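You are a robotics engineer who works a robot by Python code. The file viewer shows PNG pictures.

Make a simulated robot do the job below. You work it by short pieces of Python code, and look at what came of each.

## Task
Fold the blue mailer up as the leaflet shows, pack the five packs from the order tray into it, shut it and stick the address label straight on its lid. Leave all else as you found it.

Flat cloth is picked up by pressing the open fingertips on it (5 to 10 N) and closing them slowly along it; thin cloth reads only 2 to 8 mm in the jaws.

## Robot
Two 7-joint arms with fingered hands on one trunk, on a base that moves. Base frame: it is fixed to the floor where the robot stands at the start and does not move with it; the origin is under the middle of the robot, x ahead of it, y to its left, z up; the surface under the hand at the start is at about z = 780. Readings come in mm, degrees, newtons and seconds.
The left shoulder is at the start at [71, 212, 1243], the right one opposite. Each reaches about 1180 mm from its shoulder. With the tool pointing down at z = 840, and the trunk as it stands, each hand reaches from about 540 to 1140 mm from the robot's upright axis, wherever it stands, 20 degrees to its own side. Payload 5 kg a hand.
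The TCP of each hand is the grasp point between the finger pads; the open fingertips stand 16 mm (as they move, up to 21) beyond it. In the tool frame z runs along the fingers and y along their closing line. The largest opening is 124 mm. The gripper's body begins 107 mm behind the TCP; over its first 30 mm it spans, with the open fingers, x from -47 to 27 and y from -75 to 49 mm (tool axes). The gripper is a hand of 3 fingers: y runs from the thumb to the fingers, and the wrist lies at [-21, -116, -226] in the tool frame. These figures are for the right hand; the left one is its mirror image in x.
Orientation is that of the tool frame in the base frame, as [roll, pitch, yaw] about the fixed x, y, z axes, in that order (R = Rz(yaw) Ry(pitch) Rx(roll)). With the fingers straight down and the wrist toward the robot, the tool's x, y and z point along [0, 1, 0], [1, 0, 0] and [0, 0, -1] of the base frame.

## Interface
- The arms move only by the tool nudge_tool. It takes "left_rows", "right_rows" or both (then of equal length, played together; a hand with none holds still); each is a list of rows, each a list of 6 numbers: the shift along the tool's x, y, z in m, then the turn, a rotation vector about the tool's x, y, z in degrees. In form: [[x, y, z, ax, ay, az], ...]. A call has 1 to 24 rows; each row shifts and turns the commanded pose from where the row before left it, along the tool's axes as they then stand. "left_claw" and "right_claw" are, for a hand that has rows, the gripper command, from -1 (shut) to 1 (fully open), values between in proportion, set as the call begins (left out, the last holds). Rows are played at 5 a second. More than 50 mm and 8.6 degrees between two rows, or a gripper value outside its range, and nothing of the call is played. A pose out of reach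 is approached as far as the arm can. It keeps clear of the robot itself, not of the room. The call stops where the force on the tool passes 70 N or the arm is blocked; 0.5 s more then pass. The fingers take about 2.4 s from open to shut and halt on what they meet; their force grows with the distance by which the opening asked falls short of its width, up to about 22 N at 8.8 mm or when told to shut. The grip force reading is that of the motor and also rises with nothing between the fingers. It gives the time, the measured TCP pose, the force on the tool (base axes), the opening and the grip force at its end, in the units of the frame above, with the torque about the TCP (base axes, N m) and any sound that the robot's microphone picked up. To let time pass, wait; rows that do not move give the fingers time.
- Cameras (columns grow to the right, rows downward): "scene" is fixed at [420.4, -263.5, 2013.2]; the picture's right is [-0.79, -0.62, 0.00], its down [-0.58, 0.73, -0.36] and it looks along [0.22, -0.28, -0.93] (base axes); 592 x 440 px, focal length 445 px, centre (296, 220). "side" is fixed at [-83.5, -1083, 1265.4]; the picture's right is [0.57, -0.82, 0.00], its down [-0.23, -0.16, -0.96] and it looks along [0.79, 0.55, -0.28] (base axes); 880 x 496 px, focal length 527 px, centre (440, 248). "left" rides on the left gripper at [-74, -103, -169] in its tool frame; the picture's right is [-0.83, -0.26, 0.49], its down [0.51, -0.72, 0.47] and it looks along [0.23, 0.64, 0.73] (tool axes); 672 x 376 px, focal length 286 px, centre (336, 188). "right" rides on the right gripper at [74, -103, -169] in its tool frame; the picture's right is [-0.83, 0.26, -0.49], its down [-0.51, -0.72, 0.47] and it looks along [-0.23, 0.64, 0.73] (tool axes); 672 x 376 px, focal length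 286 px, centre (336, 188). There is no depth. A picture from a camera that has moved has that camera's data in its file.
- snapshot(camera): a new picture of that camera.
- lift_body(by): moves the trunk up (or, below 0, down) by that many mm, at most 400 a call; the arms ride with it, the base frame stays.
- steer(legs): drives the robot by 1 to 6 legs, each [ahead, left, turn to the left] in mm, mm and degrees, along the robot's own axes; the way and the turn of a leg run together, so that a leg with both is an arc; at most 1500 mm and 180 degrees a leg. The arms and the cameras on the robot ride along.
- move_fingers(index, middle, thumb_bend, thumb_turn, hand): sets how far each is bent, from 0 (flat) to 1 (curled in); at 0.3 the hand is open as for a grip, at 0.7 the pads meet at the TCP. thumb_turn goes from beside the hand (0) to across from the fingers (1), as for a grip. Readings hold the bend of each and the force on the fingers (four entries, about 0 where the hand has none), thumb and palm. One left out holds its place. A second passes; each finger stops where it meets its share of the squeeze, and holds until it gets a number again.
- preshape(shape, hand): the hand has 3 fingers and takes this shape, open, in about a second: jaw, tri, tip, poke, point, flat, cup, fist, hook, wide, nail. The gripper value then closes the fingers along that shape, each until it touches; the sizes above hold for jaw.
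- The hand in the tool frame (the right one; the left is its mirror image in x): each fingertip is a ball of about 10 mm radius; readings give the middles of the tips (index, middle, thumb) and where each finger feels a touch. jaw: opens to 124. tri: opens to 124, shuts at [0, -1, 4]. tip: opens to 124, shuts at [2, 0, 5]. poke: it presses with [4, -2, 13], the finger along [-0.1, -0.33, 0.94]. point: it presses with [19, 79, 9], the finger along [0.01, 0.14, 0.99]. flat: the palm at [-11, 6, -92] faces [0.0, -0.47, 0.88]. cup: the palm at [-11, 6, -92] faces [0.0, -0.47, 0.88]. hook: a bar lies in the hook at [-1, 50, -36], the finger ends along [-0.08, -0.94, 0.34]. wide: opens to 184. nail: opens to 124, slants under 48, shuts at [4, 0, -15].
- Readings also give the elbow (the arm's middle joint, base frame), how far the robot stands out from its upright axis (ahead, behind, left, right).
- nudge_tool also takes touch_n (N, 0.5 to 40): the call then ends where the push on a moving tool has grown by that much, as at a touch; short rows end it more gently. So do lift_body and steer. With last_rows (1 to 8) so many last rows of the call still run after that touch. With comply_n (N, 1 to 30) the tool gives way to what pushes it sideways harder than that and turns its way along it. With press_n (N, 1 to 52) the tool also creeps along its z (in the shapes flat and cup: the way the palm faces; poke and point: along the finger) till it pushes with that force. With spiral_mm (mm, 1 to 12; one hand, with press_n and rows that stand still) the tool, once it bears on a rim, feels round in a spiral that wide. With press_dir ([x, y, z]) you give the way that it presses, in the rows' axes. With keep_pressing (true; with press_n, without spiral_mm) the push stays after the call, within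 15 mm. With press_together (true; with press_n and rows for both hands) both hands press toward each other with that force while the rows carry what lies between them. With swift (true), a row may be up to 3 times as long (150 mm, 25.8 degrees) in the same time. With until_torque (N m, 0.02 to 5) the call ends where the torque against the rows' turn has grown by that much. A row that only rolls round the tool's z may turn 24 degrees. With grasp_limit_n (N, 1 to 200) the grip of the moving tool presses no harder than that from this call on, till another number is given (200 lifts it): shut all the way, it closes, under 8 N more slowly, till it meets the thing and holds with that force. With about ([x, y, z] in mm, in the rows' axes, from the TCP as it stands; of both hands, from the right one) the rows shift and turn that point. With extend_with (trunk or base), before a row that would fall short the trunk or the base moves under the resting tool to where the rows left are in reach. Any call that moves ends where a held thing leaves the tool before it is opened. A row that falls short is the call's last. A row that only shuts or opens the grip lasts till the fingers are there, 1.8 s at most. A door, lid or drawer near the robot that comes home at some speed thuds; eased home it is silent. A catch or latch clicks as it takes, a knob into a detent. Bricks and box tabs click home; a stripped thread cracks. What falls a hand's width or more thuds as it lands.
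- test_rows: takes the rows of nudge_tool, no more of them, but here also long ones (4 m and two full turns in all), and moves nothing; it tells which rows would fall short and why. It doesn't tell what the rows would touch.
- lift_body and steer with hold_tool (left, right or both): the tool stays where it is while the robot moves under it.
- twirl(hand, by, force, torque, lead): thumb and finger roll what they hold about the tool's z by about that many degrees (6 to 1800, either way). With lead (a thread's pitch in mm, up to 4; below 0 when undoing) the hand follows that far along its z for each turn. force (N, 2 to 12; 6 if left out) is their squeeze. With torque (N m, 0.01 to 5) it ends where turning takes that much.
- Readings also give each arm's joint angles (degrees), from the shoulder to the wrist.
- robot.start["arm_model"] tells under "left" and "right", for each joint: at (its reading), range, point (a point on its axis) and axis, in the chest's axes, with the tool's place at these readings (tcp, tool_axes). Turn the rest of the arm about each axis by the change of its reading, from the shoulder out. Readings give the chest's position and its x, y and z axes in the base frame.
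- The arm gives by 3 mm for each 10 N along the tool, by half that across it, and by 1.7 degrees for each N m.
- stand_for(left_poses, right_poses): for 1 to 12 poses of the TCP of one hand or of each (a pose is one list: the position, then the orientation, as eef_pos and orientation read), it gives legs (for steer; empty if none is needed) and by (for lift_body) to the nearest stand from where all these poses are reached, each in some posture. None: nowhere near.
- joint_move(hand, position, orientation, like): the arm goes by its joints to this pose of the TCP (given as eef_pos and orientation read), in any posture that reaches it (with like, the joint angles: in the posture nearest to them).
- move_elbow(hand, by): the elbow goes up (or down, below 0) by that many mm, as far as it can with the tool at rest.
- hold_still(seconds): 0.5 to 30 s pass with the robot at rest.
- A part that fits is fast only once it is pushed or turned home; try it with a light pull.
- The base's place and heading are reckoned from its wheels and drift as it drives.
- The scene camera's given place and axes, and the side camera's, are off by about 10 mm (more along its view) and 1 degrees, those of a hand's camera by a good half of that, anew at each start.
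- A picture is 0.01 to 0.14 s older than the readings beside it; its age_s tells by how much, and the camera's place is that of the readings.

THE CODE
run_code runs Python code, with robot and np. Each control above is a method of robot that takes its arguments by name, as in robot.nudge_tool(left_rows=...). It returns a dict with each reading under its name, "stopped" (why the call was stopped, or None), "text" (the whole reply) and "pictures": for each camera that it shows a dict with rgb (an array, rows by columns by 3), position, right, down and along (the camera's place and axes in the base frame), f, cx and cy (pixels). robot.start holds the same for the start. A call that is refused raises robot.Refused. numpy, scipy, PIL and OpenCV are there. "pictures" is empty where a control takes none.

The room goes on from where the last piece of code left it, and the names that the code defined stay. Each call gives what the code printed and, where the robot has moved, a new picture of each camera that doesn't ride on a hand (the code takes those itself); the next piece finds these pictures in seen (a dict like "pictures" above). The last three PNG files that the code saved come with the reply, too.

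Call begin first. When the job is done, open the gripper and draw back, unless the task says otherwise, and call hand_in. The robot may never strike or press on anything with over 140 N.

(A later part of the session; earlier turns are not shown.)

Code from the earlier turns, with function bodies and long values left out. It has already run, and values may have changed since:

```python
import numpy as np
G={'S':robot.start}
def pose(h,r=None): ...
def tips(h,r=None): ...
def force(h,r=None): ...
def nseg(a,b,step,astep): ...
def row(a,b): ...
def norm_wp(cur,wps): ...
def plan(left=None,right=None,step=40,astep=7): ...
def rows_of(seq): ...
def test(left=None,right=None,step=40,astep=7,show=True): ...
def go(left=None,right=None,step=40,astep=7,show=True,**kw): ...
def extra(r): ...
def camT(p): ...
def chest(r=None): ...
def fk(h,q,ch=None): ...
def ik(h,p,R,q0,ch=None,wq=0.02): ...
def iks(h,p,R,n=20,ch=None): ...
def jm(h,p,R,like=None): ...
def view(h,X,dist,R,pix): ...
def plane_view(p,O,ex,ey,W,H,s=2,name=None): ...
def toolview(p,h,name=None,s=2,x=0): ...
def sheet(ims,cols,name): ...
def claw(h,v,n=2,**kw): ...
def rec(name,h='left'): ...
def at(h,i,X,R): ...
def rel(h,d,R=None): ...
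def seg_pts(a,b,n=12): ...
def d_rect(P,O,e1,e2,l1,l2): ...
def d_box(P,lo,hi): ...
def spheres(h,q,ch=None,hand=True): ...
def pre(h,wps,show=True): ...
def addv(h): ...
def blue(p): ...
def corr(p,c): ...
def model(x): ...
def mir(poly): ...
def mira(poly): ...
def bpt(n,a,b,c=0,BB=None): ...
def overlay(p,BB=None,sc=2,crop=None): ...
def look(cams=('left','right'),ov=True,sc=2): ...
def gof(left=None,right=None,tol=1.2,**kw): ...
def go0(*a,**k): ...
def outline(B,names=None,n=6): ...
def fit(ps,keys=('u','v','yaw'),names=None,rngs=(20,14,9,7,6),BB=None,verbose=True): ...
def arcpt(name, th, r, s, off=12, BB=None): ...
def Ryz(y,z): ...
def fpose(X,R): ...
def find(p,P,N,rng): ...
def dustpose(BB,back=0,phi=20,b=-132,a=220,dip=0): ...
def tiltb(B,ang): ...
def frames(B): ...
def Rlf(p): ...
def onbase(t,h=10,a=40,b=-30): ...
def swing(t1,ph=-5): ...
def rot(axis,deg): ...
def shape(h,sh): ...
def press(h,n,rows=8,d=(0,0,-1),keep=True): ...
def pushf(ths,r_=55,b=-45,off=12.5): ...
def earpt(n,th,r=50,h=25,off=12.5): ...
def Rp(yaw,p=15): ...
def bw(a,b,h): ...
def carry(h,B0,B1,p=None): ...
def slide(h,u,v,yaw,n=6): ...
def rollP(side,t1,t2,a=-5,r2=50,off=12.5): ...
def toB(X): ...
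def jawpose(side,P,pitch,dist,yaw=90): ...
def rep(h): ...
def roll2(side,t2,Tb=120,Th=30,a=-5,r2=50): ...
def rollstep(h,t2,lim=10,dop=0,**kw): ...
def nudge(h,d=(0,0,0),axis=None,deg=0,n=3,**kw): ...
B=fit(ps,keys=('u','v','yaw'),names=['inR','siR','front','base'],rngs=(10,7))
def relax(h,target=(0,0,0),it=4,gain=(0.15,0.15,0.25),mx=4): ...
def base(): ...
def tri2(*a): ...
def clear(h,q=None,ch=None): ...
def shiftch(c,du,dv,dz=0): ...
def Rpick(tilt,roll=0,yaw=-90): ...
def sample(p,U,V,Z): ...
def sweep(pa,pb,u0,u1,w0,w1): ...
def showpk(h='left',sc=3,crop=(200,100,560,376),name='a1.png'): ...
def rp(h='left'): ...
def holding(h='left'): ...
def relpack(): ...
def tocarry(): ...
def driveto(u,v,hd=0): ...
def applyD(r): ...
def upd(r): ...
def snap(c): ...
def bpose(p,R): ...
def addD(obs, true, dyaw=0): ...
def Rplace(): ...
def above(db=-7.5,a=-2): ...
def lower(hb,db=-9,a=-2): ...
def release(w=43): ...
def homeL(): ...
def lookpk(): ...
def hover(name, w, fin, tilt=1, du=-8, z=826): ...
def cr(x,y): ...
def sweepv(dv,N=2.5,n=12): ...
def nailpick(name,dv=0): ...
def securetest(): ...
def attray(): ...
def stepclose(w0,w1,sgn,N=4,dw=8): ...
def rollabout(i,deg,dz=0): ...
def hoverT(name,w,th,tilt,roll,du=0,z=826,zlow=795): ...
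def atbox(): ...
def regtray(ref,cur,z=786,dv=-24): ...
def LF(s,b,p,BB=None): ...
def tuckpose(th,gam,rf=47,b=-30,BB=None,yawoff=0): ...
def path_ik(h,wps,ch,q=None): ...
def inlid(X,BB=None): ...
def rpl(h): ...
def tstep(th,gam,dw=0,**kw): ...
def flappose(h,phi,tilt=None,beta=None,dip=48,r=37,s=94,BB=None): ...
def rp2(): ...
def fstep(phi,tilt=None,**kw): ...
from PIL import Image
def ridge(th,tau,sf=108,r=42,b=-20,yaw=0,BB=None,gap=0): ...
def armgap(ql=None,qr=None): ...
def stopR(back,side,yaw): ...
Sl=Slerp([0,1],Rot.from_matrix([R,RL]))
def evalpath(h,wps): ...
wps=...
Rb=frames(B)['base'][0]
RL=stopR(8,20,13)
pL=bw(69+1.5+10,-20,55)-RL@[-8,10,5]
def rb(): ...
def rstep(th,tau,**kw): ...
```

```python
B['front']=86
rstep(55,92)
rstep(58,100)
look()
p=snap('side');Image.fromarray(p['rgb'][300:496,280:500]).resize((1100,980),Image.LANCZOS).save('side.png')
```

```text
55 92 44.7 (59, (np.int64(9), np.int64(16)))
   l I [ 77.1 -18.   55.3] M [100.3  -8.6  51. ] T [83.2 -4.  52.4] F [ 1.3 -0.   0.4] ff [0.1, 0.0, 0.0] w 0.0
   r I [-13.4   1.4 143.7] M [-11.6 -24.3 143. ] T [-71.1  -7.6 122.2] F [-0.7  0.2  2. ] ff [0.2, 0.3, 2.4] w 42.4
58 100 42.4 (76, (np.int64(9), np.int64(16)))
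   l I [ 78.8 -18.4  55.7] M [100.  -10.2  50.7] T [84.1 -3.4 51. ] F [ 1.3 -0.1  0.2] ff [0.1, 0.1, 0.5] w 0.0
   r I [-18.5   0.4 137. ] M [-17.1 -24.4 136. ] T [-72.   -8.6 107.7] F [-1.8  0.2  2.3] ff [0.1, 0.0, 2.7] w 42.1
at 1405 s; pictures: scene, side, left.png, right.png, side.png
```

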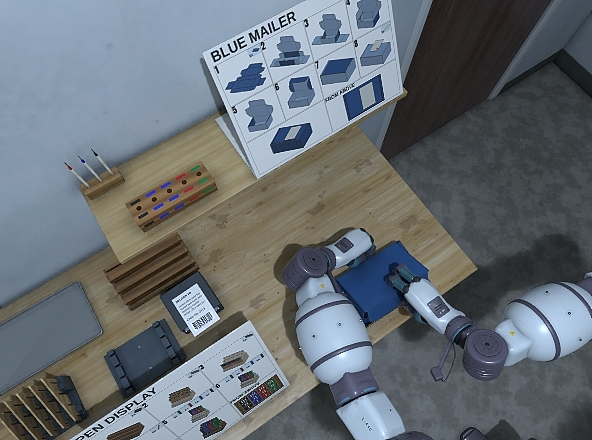

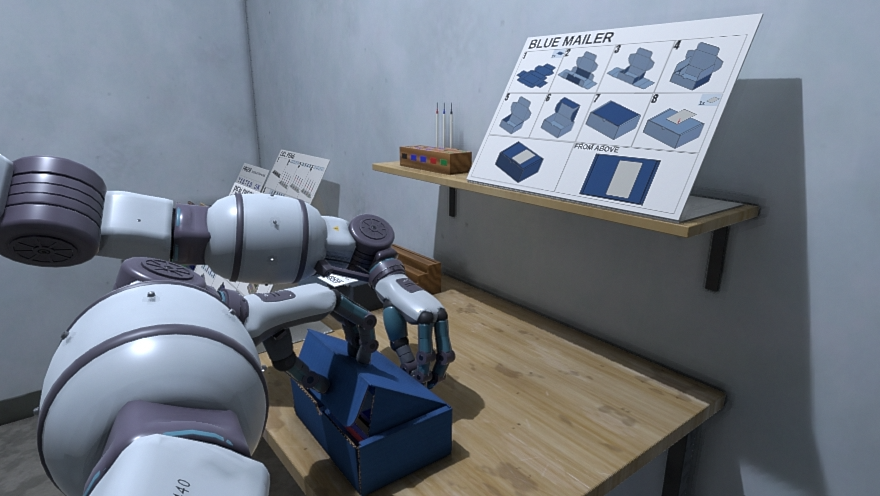

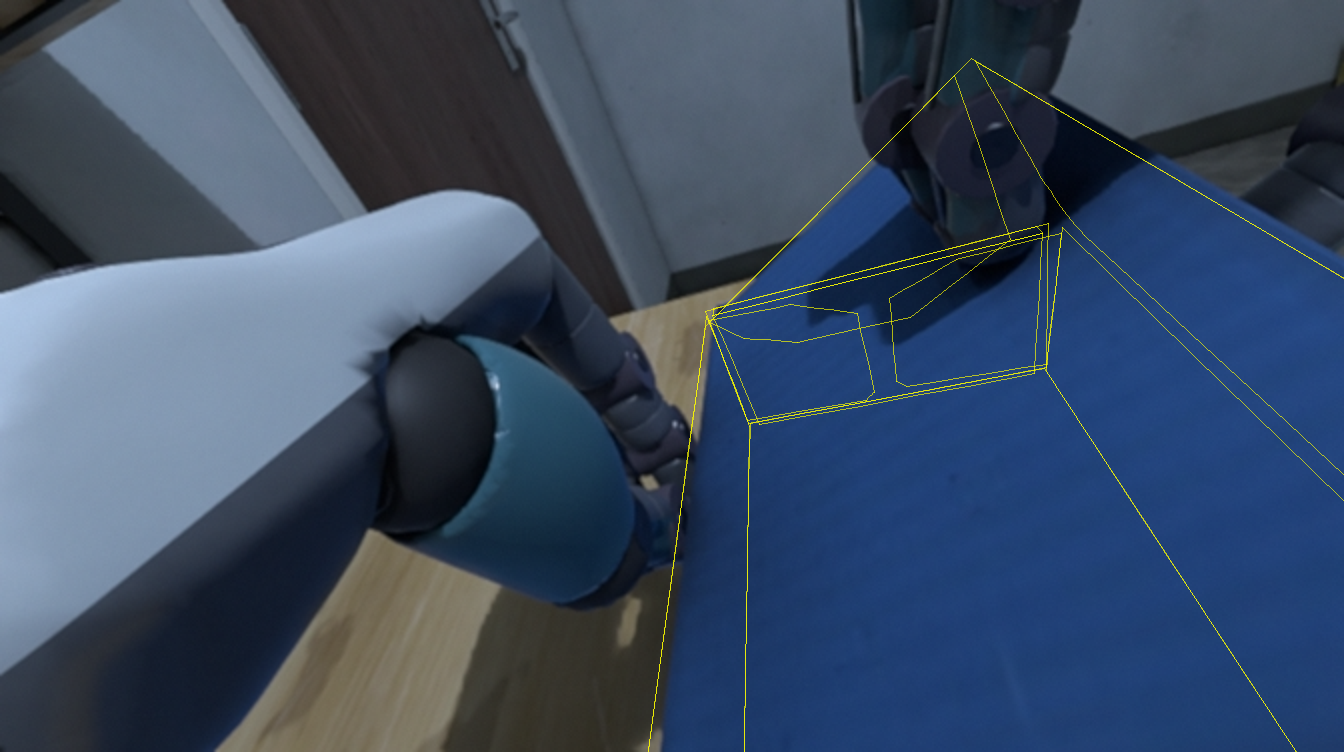

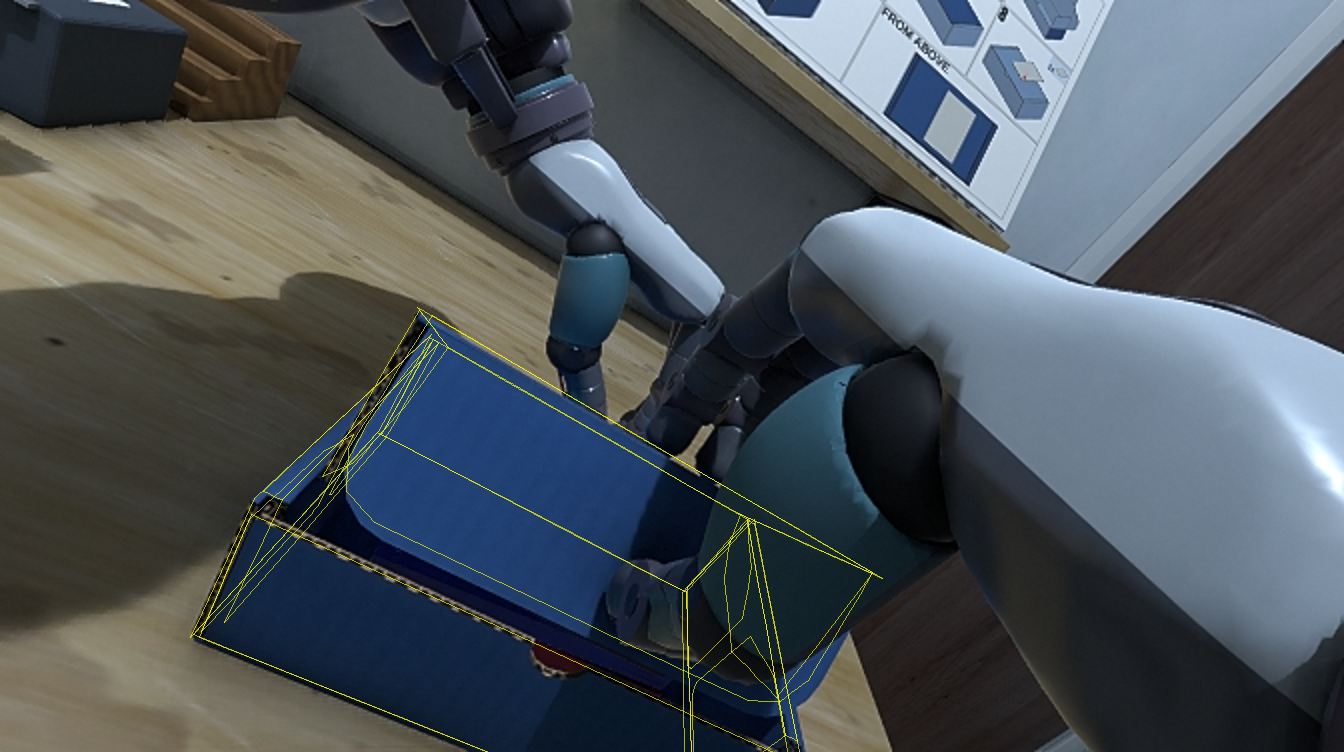

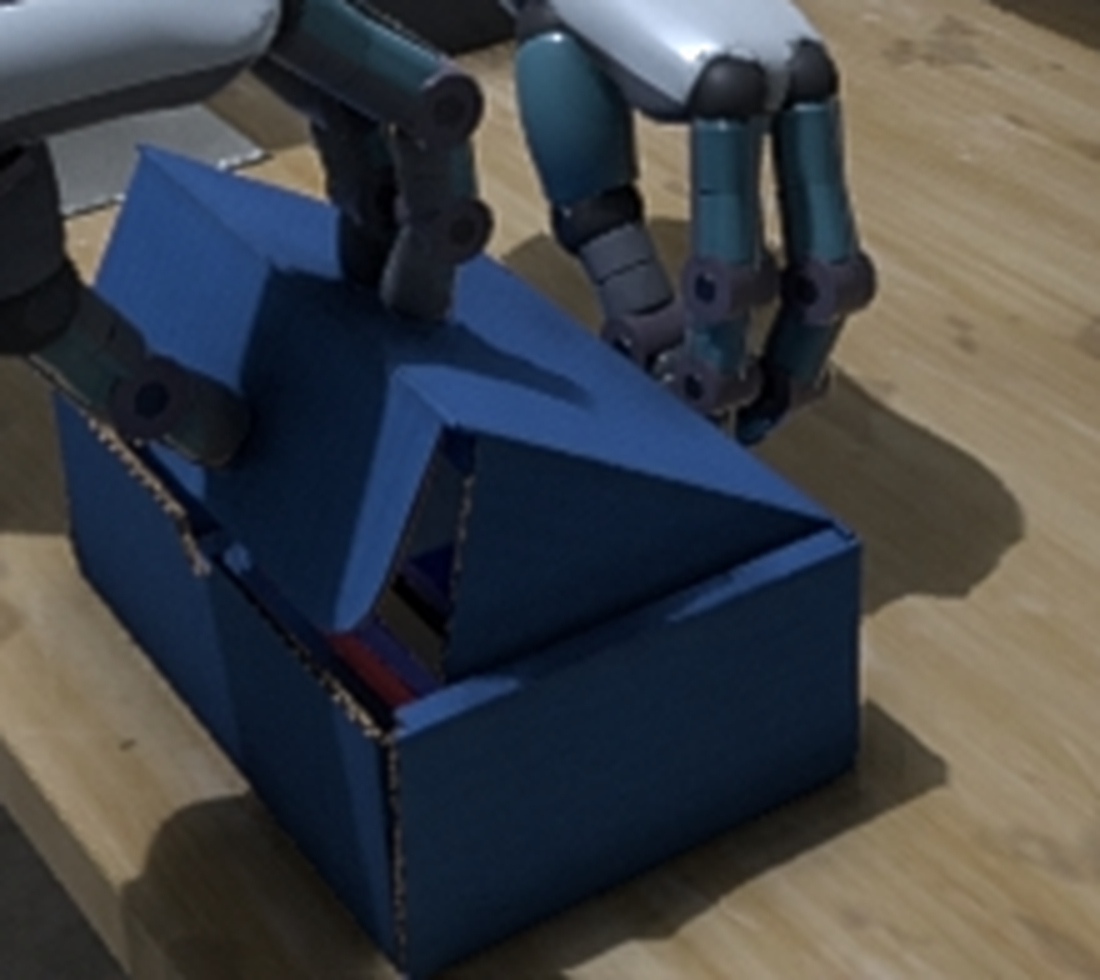

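```python
rstep(60.5,104)
rstep(65,103,r=39)
look()
p=snap('side');Image.fromarray(p['rgb'][300:496,280:500]).resize((1100,980),Image.LANCZOS).save('side.png')
```

```text
60.5 104 41.1 (86, (np.int64(9), np.int64(16)))
   l I [ 78.9 -18.5  55.6] M [100.1 -10.2  50.6] T [84.2 -3.5 50.9] F [1.2 1.1 0. ] ff [0.1, 0.1, 0.6] w 0.0
   r I [-18.5   0.2 134.6] M [-17.1 -24.6 133.9] T [-69.5  -8.4 101.8] F [-1.7  0.5  1.6] ff [0.4, 0.1, 2.5] w 40.5
65 103 39.2 (96, (np.int64(9), np.int64(16)))
   l I [ 79.  -18.5  55.6] M [100.1 -10.3  50.6] T [84.2 -3.6 50.9] F [1.4 0.4 1.1] ff [0.1, 0.0, 0.5] w 0.0
   r I [-22.8   2.  128.3] M [-22.7 -22.2 128.5] T [-72.6  -6.9  94.4] F [-1.5 -2.4  2. ] ff [0.5, 0.7, 2.1] w 39.3
at 1408 s; pictures: scene, side, left.png, right.png, side.png
```

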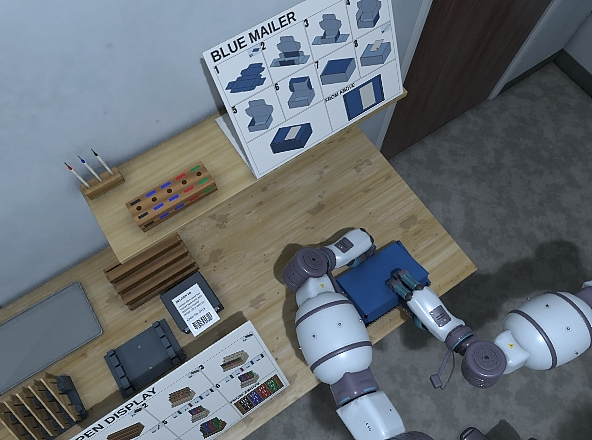

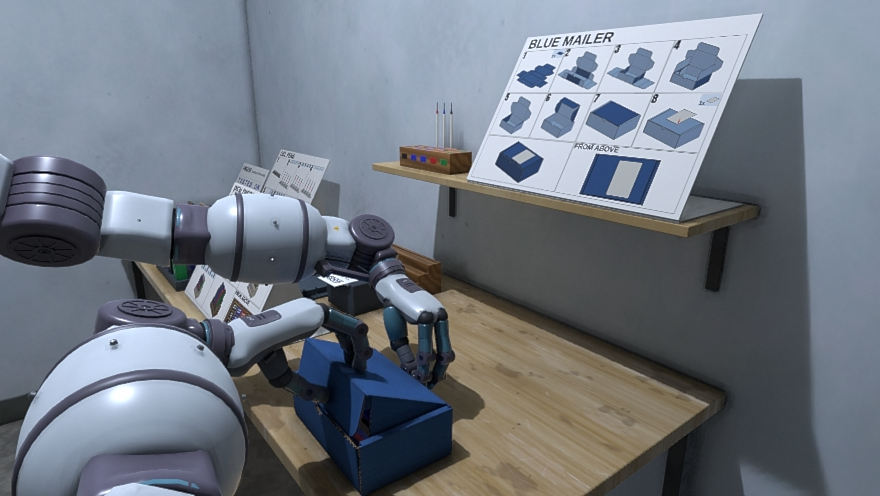

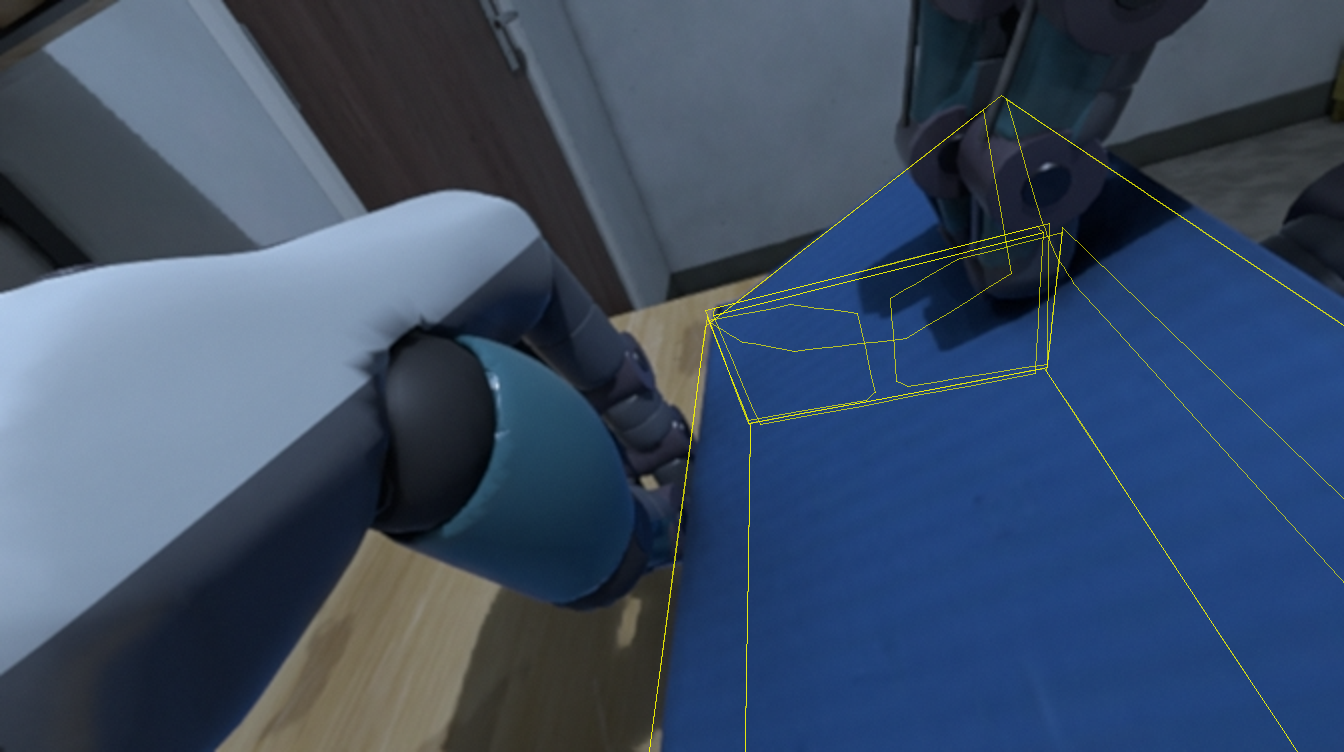

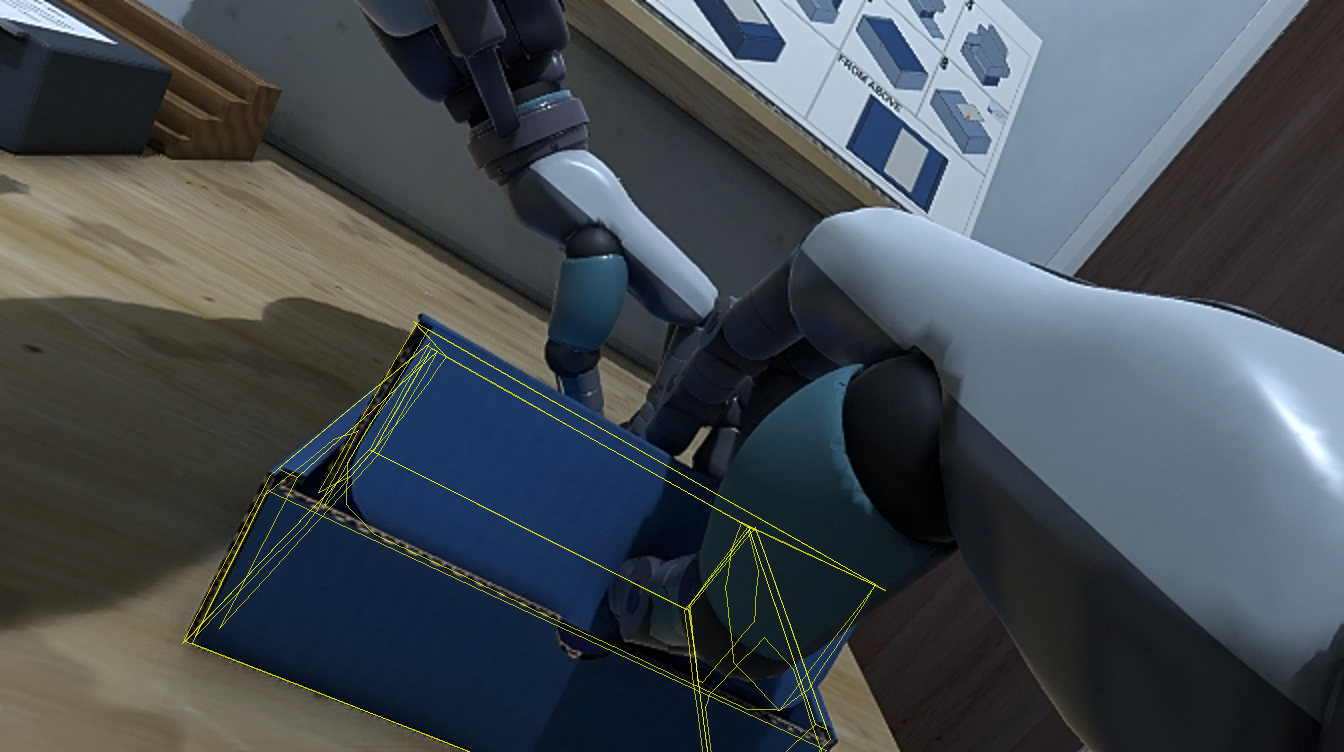

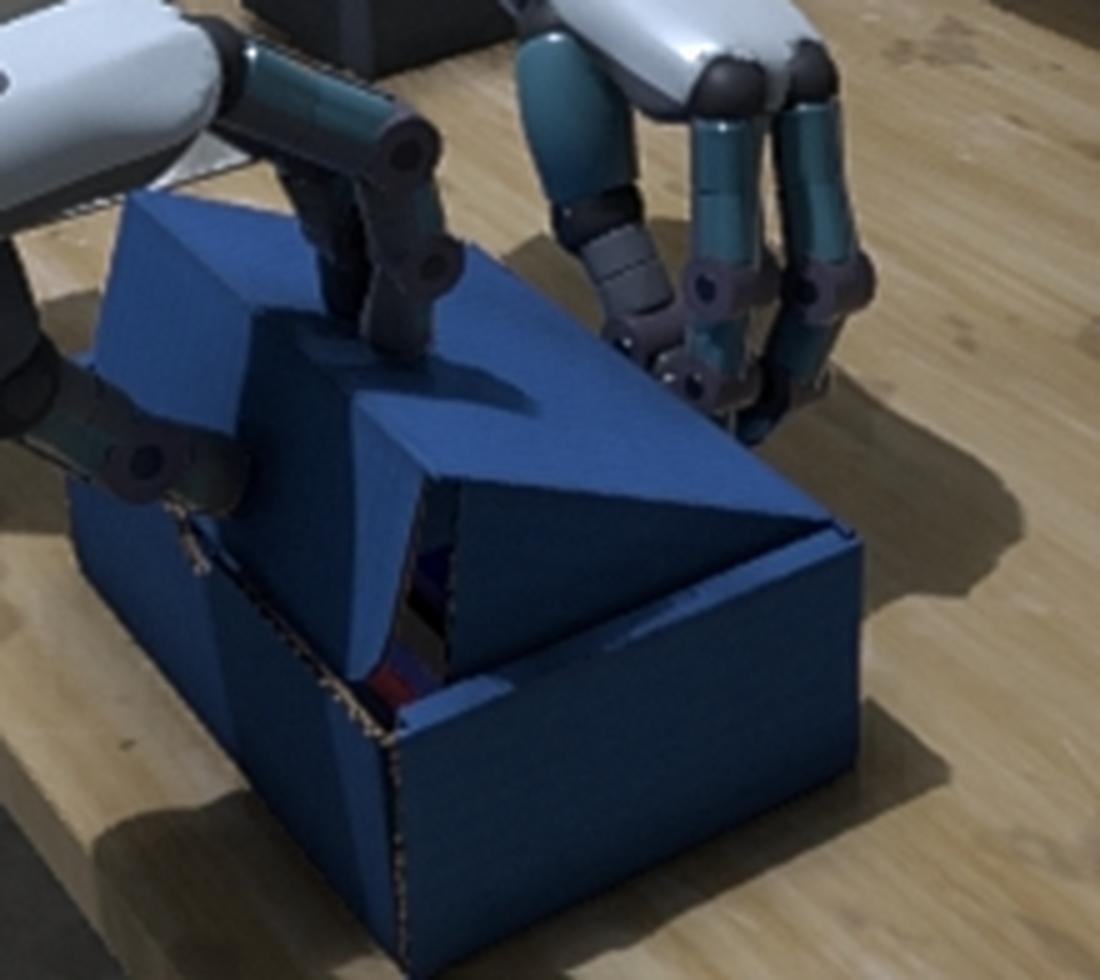

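```python
(p,R),w=ridge(71,99,b=-10,r=27,sf=103)
go(right=[(p,R)],step=2.5,astep=2.5,show=False,right_claw=-1+w/62);print(w);B['lid']=71;B['tuck']=99;rb()
look(('right',))
p=snap('side');Image.fromarray(p['rgb'][300:496,280:500]).resize((1100,980),Image.LANCZOS).save('side.png')
print(G['S']['right_bend'])
```

```text
35.22665813939294
   l I [ 78.9 -18.4  55.5] M [100.  -10.1  50.5] T [84.1 -3.4 50.8] F [ 0.9 -0.1  0.4] ff [0.0, 0.0, 0.7] w 0.0
   r I [-24.3  -0.5 113. ] M [-22.9 -23.7 114.7] T [-73.   -8.2  91. ] F [-1.7 -0.1  1.3] ff [0.9, 0.5, 1.3] w 36.4
[0.59, 0.59, 0.58, 1.0]
at 1410 s; pictures: scene, side, right.png, side.png
```

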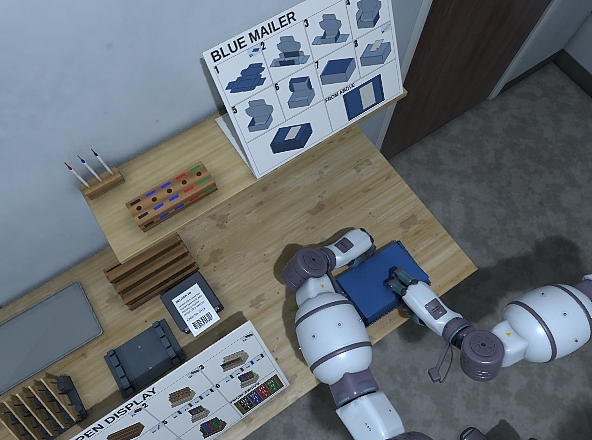

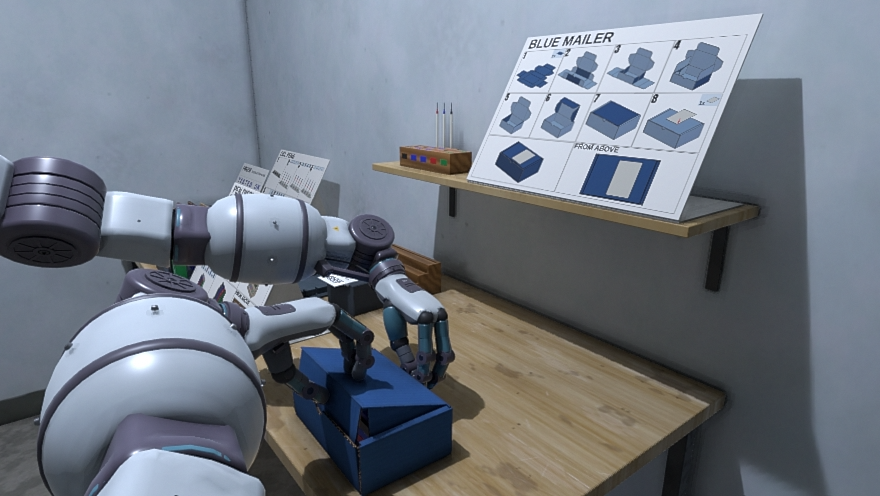

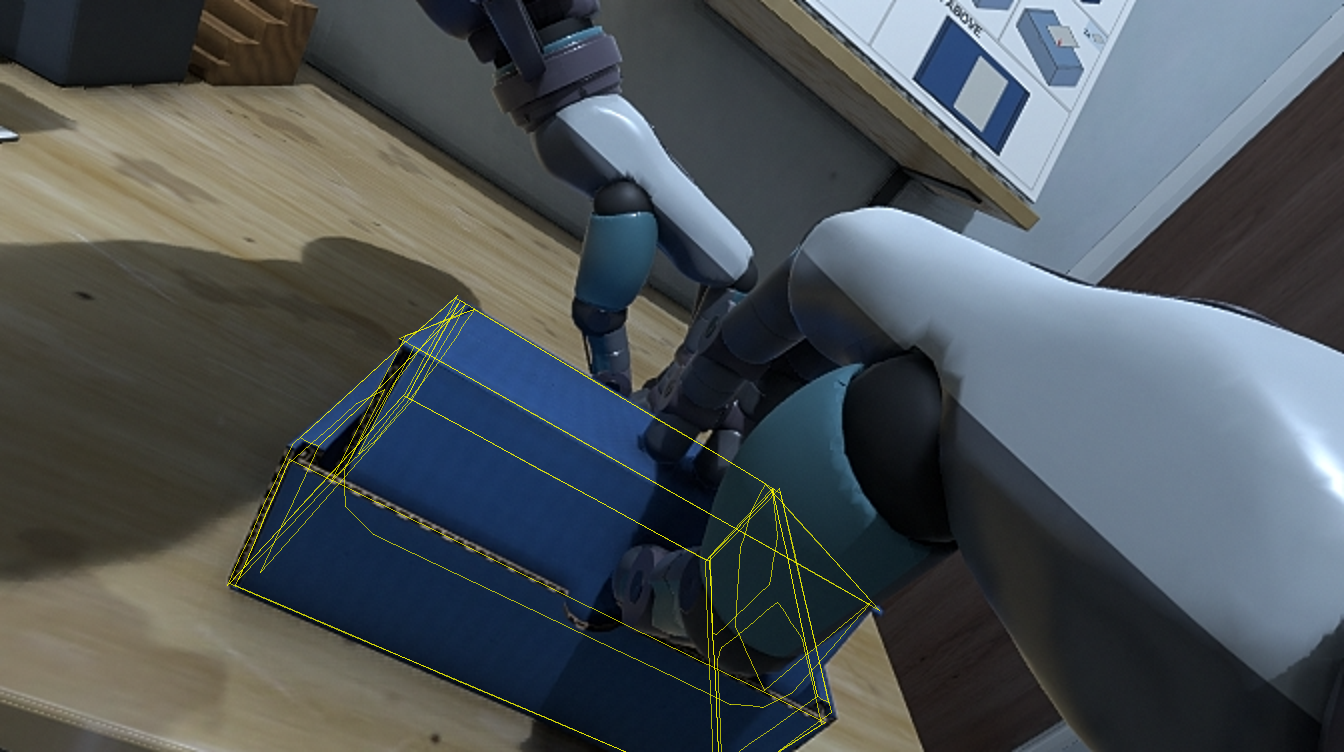

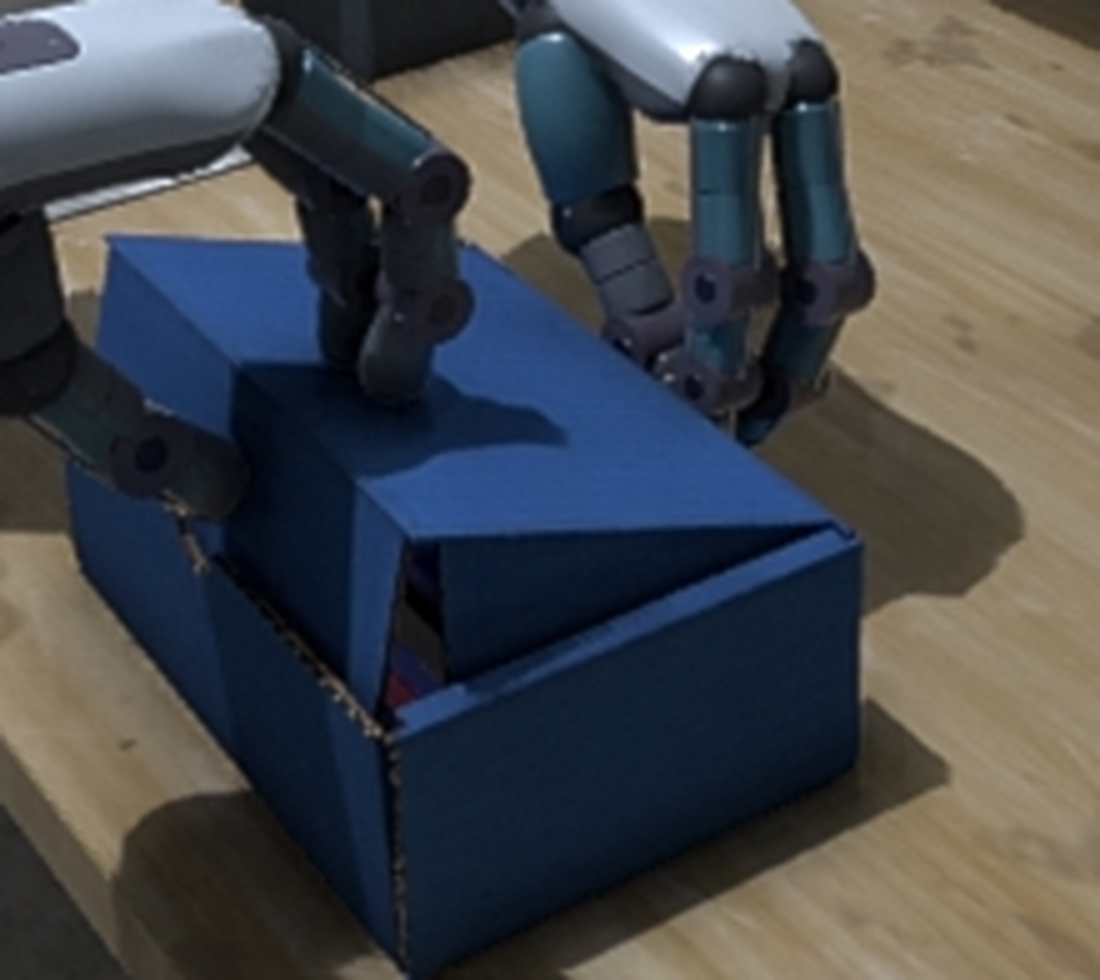

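```python
upd(robot.move_fingers(thumb_bend=0.33,hand='right'));rb()
def lidpush(th,sf=108,**kw):
    p,R=pose('right');t=tips('right');m=(np.array(t[0])+np.array(t[1]))/2
    BB=dict(B,lid=th);F=bpt('lid',139.3+sf,-8,-11.5,BB)
    r=go(right=[(p+F-m,R)],step=2.5,show=False,**kw);B['lid']=th;print(th,G['S']['stopped']);rb()
lidpush(77,105,touch_n=8);lidpush(83,107,touch_n=8);lidpush(88,108,touch_n=8)
B['tuck']=90
look(('right',))
p=snap('side');Image.fromarray(p['rgb'][300:496,280:500]).resize((1100,980),Image.LANCZOS).save('side.png')
```

```text
l I [ 79.  -18.4  55.5] M [100.2 -10.2  50.5] T [84.3 -3.5 50.8] F [ 0.9  1.3 -0.3] ff [0.1, 0.0, 0.5] w 0.0
   r I [-23.1  -0.7 113.6] M [-21.7 -23.7 114.3] T [-103.8  -14.7   74.8] F [0.8 0.3 2.2] ff [1.1, 0.3, 0.0] w 75.8
77 None
   l I [ 78.9 -18.5  55.4] M [100.9  -9.1  50.3] T [84.5 -4.4 51.3] F [ 0.7 -0.4 -0.6] ff [0.1, 0.0, 0.1] w 0.0
   r I [-30.5   3.5 104.9] M [-28.6 -18.9 105.5] T [-109.8  -10.2   65.7] F [0.9 0.1 1. ] ff [0.9, 1.4, 0.0] w 75.5
83 None
   l I [ 77.8 -17.7  55. ] M [100.8  -9.7  50. ] T [85.1 -4.4 52.2] F [0.8 0.1 0.8] ff [0.0, 0.0, 0.0] w 0.0
   r I [-36.7   2.9  95.6] M [-34.8 -19.5  96.2] T [-116.1  -10.8   56.5] F [-0.1  0.9  2.5] ff [0.5, 1.6, 0.0] w 74.8
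88 None
   l I [ 78.5 -18.7  55.7] M [100.6 -10.1  50.2] T [85.1 -4.4 52.3] F [-0.3  0.1  0. ] ff [0.0, 0.1, 0.0] w 0.0
   r I [-38.8   3.8  86.1] M [-35.7 -19.1  87.3] T [-117.   -10.3   47.5] F [-0.1 -0.4  0. ] ff [0.0, 0.3, 0.0] w 74.4
at 1419 s; pictures: scene, side, right.png, side.png
```

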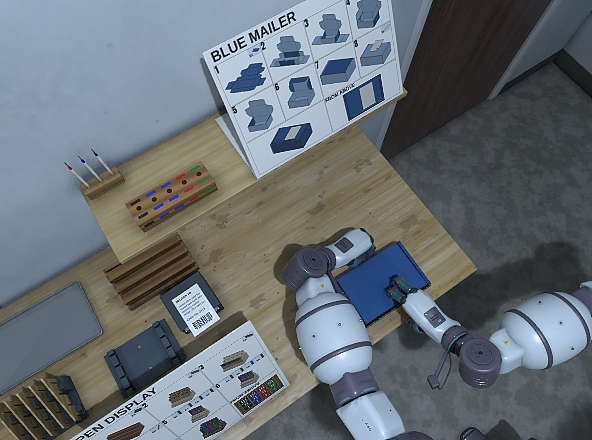

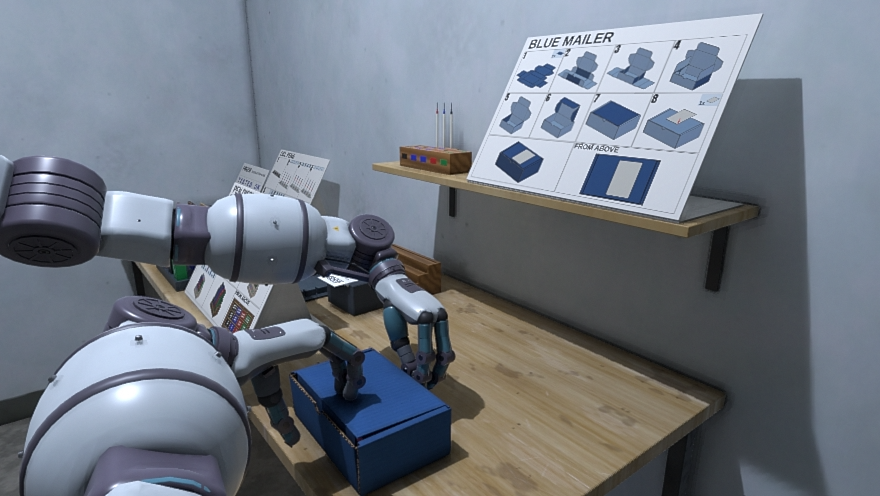

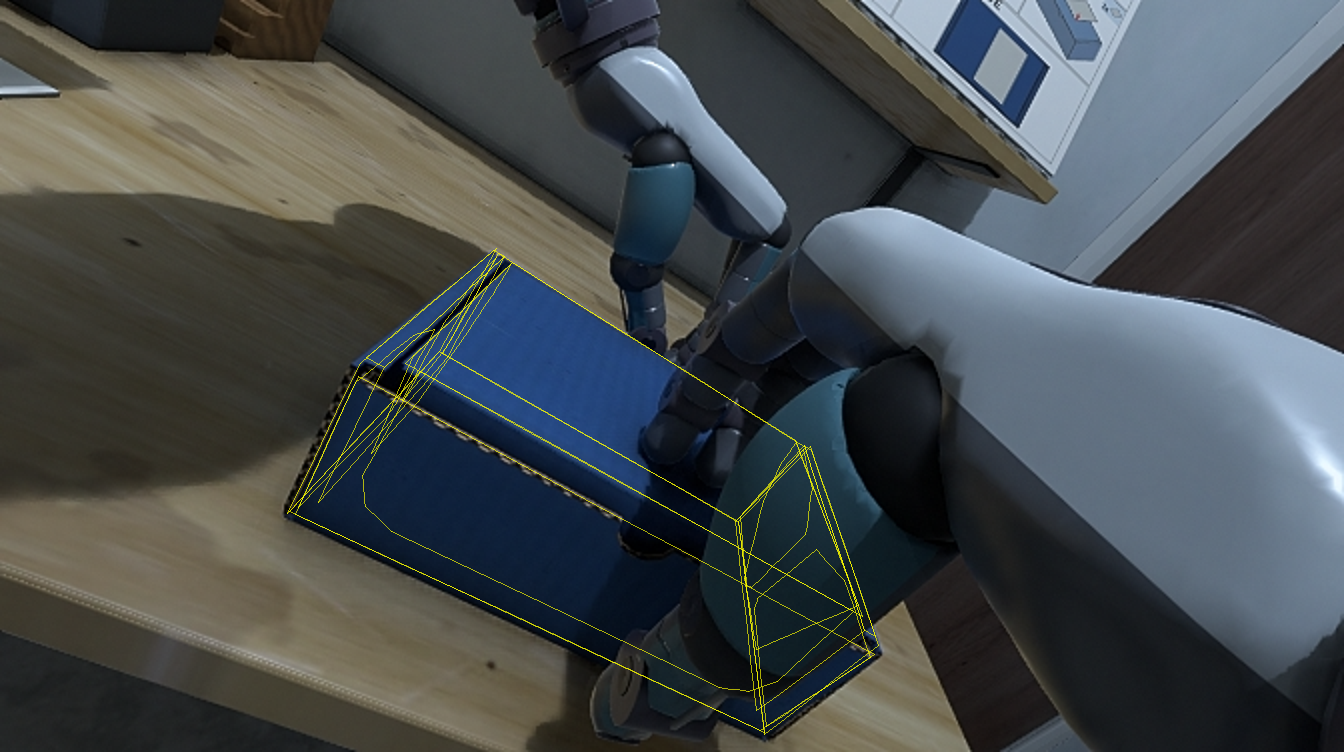

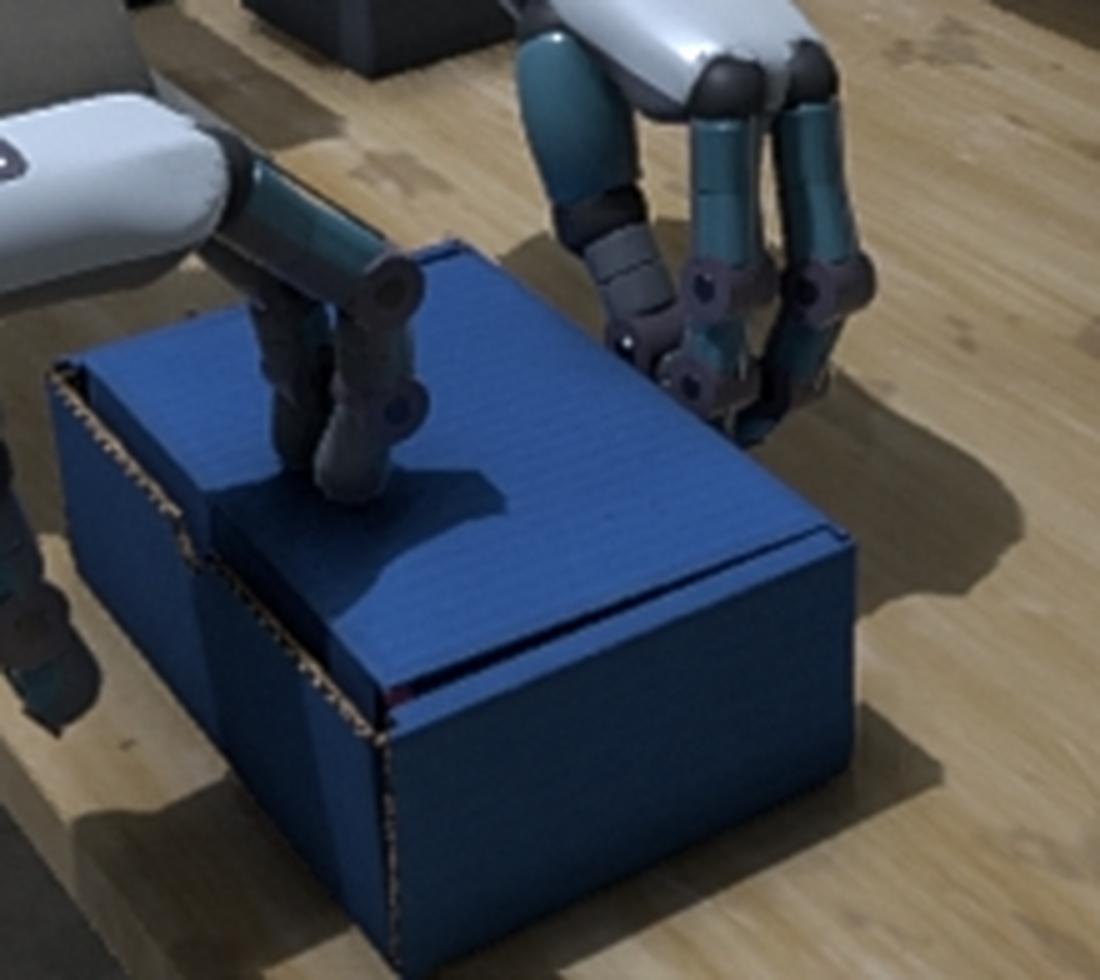

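```python
p,R=pose('right')
go(right=[(p+[0,0,-13],R)],step=1,show=False,touch_n=6);print(G['S']['stopped']);print(G['S']['text'][:300]);rb()
B['lid']=90
look(('right',))
p=snap('side');Image.fromarray(p['rgb'][300:496,280:500]).resize((1100,980),Image.LANCZOS).save('side.png')
```

```text
>> stopped in row 13 (right hand): the force on the tool changed by as much as was asked; the commanded pose now lies on the row's line, as far along as the tool got
STOPPED: stopped in row 13 (right hand): the force on the tool changed by as much as was asked; the commanded pose now lies on the row's line, as far along as the tool got
stopped in row 13 (right hand): the force on the tool changed by as much as was asked; the commanded pose now lies on the row's line, as far along as the tool got
clock: 1423.2
left_eef_pos: [462.5, -690.1, 838.3]
left_orientation: [162.6, 12.7, -8.2]
left_contact_force: [0.1, 0.6, -0.3]
left_torque: [0.0, -0.03, 0.01]
left_width: 0.0
left_grip_force: 13.7
left_shape: jaw
left_bend: [0.7, 0.71, 0.7, 1.0]
left_finger forces: [0.0, 0.1, 0.0, 0.0, 0.1, 0.0]
left
   l I [ 78.2 -18.1  55.4] M [101.1 -10.8  49.8] T [84.1 -3.4 51.8] F [ 0.4  0.3 -0.4] ff [0.1, 0.0, 0.0] w 0.0
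   r I [-39.1   3.6  77.8] M [-37.9 -19.8  80. ] T [-117.   -10.2   38.6] F [-0.1 -0.   0.7] ff [0.2, 0.2, 0.0] w 74.3
at 1425 s; pictures: scene, side, right.png, side.png
```

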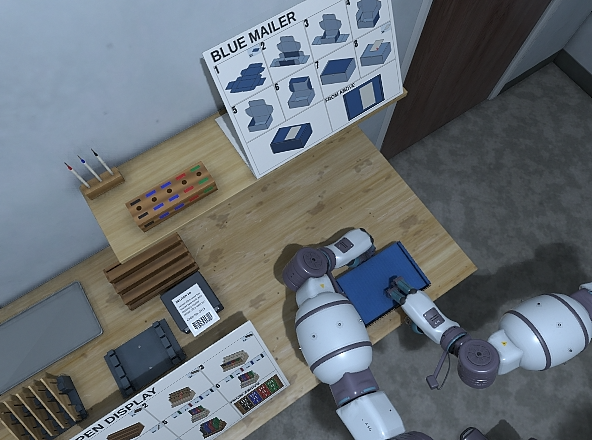

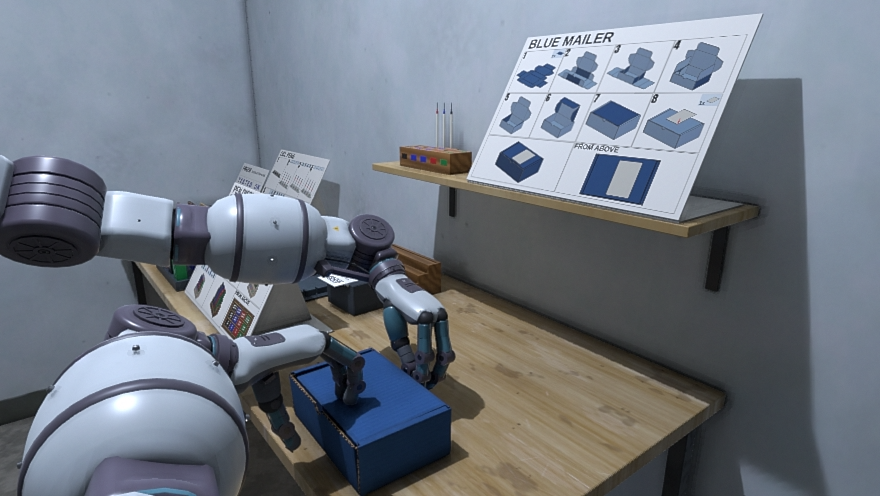

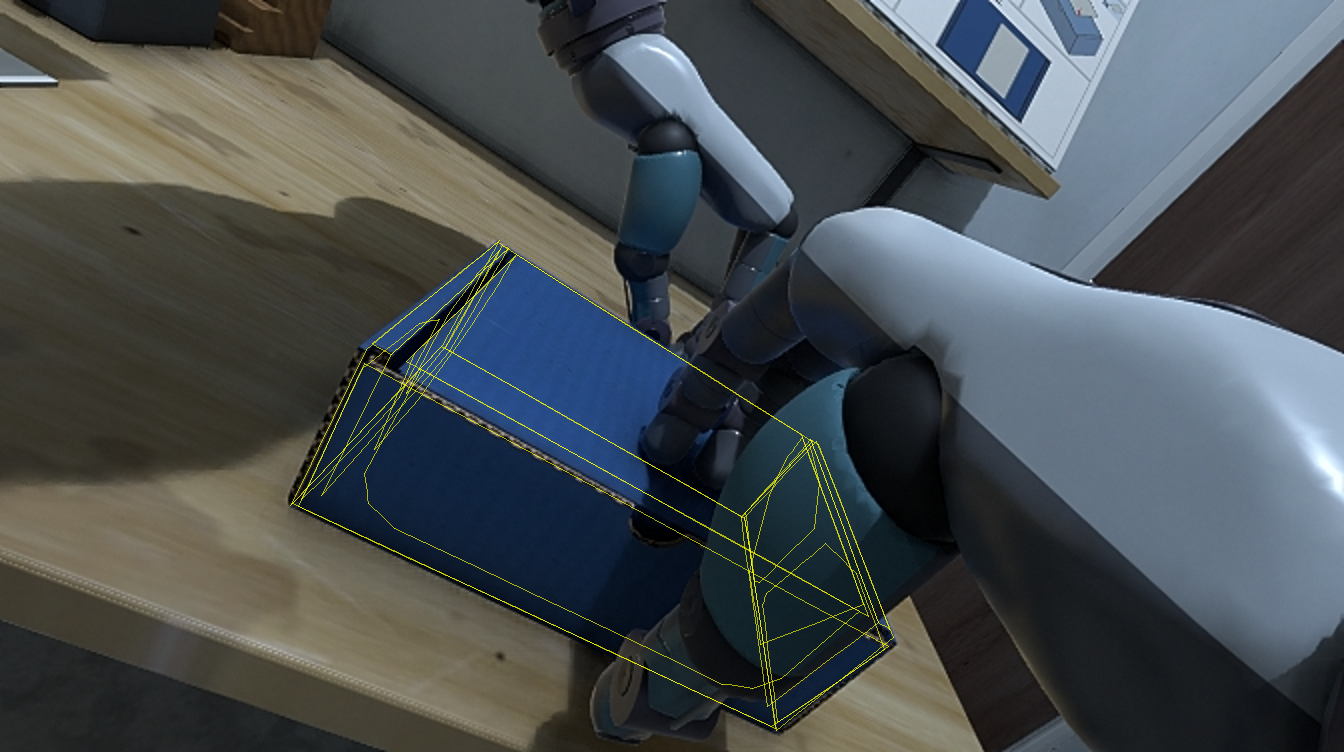

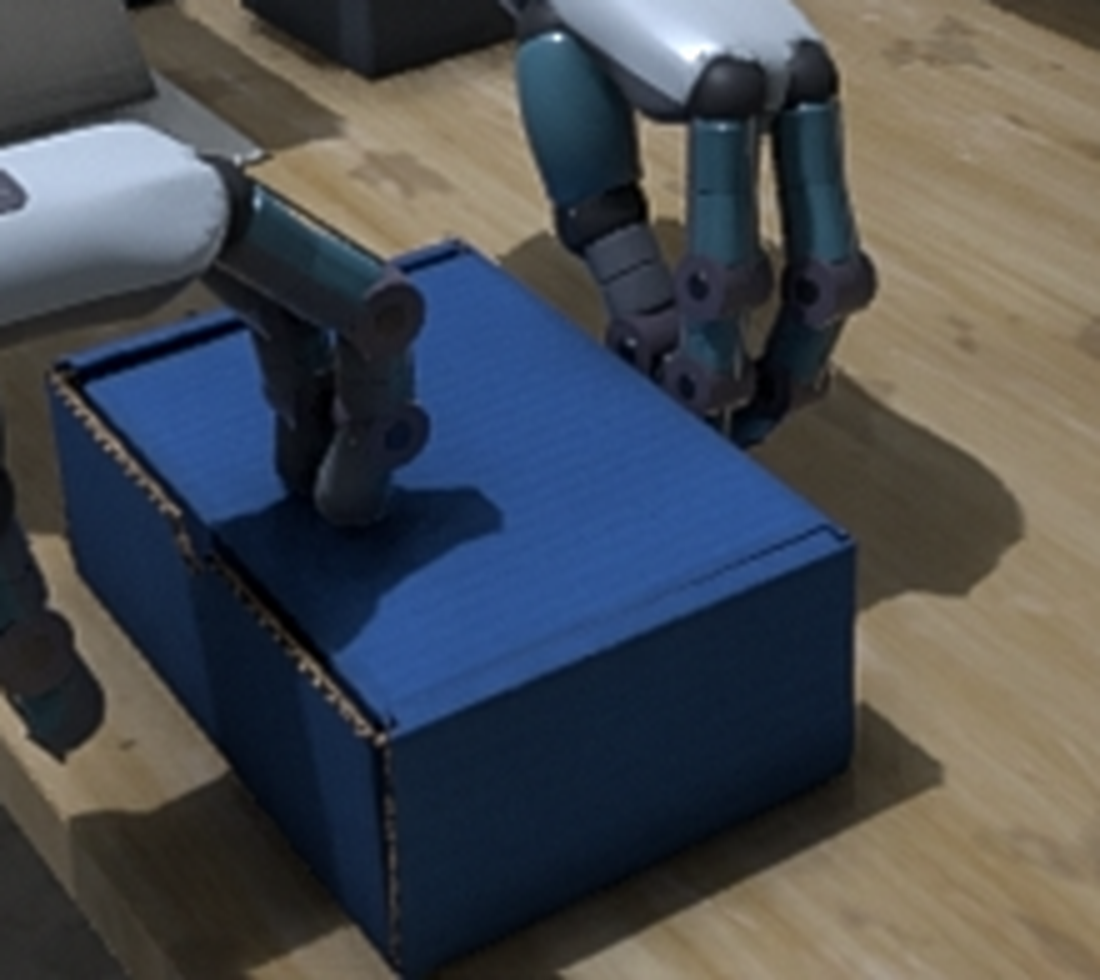

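```python
press('right',4,rows=5)
RLnow=pose('left')[1]
wps=[(pL+Rb@[20,0,10],RL),(bw(115,5,110),RL),(bw(95,48,240),RL),(bw(-10,108,265),Sl(0.9).as_matrix())]
print(evalpath('left',wps))
for w_ in wps:
    go(left=[w_],step=20,astep=5,show=False);c=clear('left');print(c['pen'],armgap(),force('left').round(1),force('right').round(1))
    if c['pen']<40 or armgap()[0]<15: break
upd(robot.hold_still(seconds=20));rb()
p,R=pose('right')
go(right=[(p+[0,0,10],R)],step=2,show=False);go(right=[(p+Rb@[-10,0,70],R)],step=10,show=False)
upd(robot.hold_still(seconds=3))
look(ov=False)
p=snap('side');Image.fromarray(p['rgb'][300:496,280:500]).resize((1100,980),Image.LANCZOS).save('side.png')
```

```text
R p [ 505.7 -471.3  852.3] y [0.89, -0.03, 0.45] z [0.45, -0.02, -0.89] F [-0.3 -0.5  4.4] w 75.0 g 1.9 ff [2.3, 2.5, 0.0, 0.0, 0.0, 0.0] elb [ 194. -911. 1039.] q [56, 30, -81, 108, -16, -81, 88]
(114, 87, np.float64(0.0), array([ 62.,  38., -41.,  82., -70.,  68., 136.]))
98 (113, (np.int64(9), np.int64(16))) [-0.1  0.6 -0.2] [ 1.  -0.4  4.8]
  off target left 3.3 0.2
91 (144, (np.int64(9), np.int64(16))) [-0.1  0.5 -0.7] [0.6 0.1 4.3]
109 (222, (np.int64(9), np.int64(16))) [-0.7 -1.2 -0.4] [0.2 0.7 5.3]
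  off target left 3.8 0.2
98 (212, (np.int64(18), np.int64(18))) [0.1 0.3 0.8] [0.2 0.6 4.6]
   l I [-11.9  99.8 266. ] M [  7.5 109.6 259.6] T [ -8.6 113.4 259.6] F [ 0.9 -1.4 -0.5] ff [0.0, 0.1, 0.1] w 0.0
   r I [-38.3   3.9  78.2] M [-37.5 -19.4  78.8] T [-117.9  -10.2   39.4] F [-0.9 -0.   4.3] ff [1.5, 2.6, 0.0] w 75.0
at 1464 s; pictures: scene, side, left.png, right.png, side.png
```

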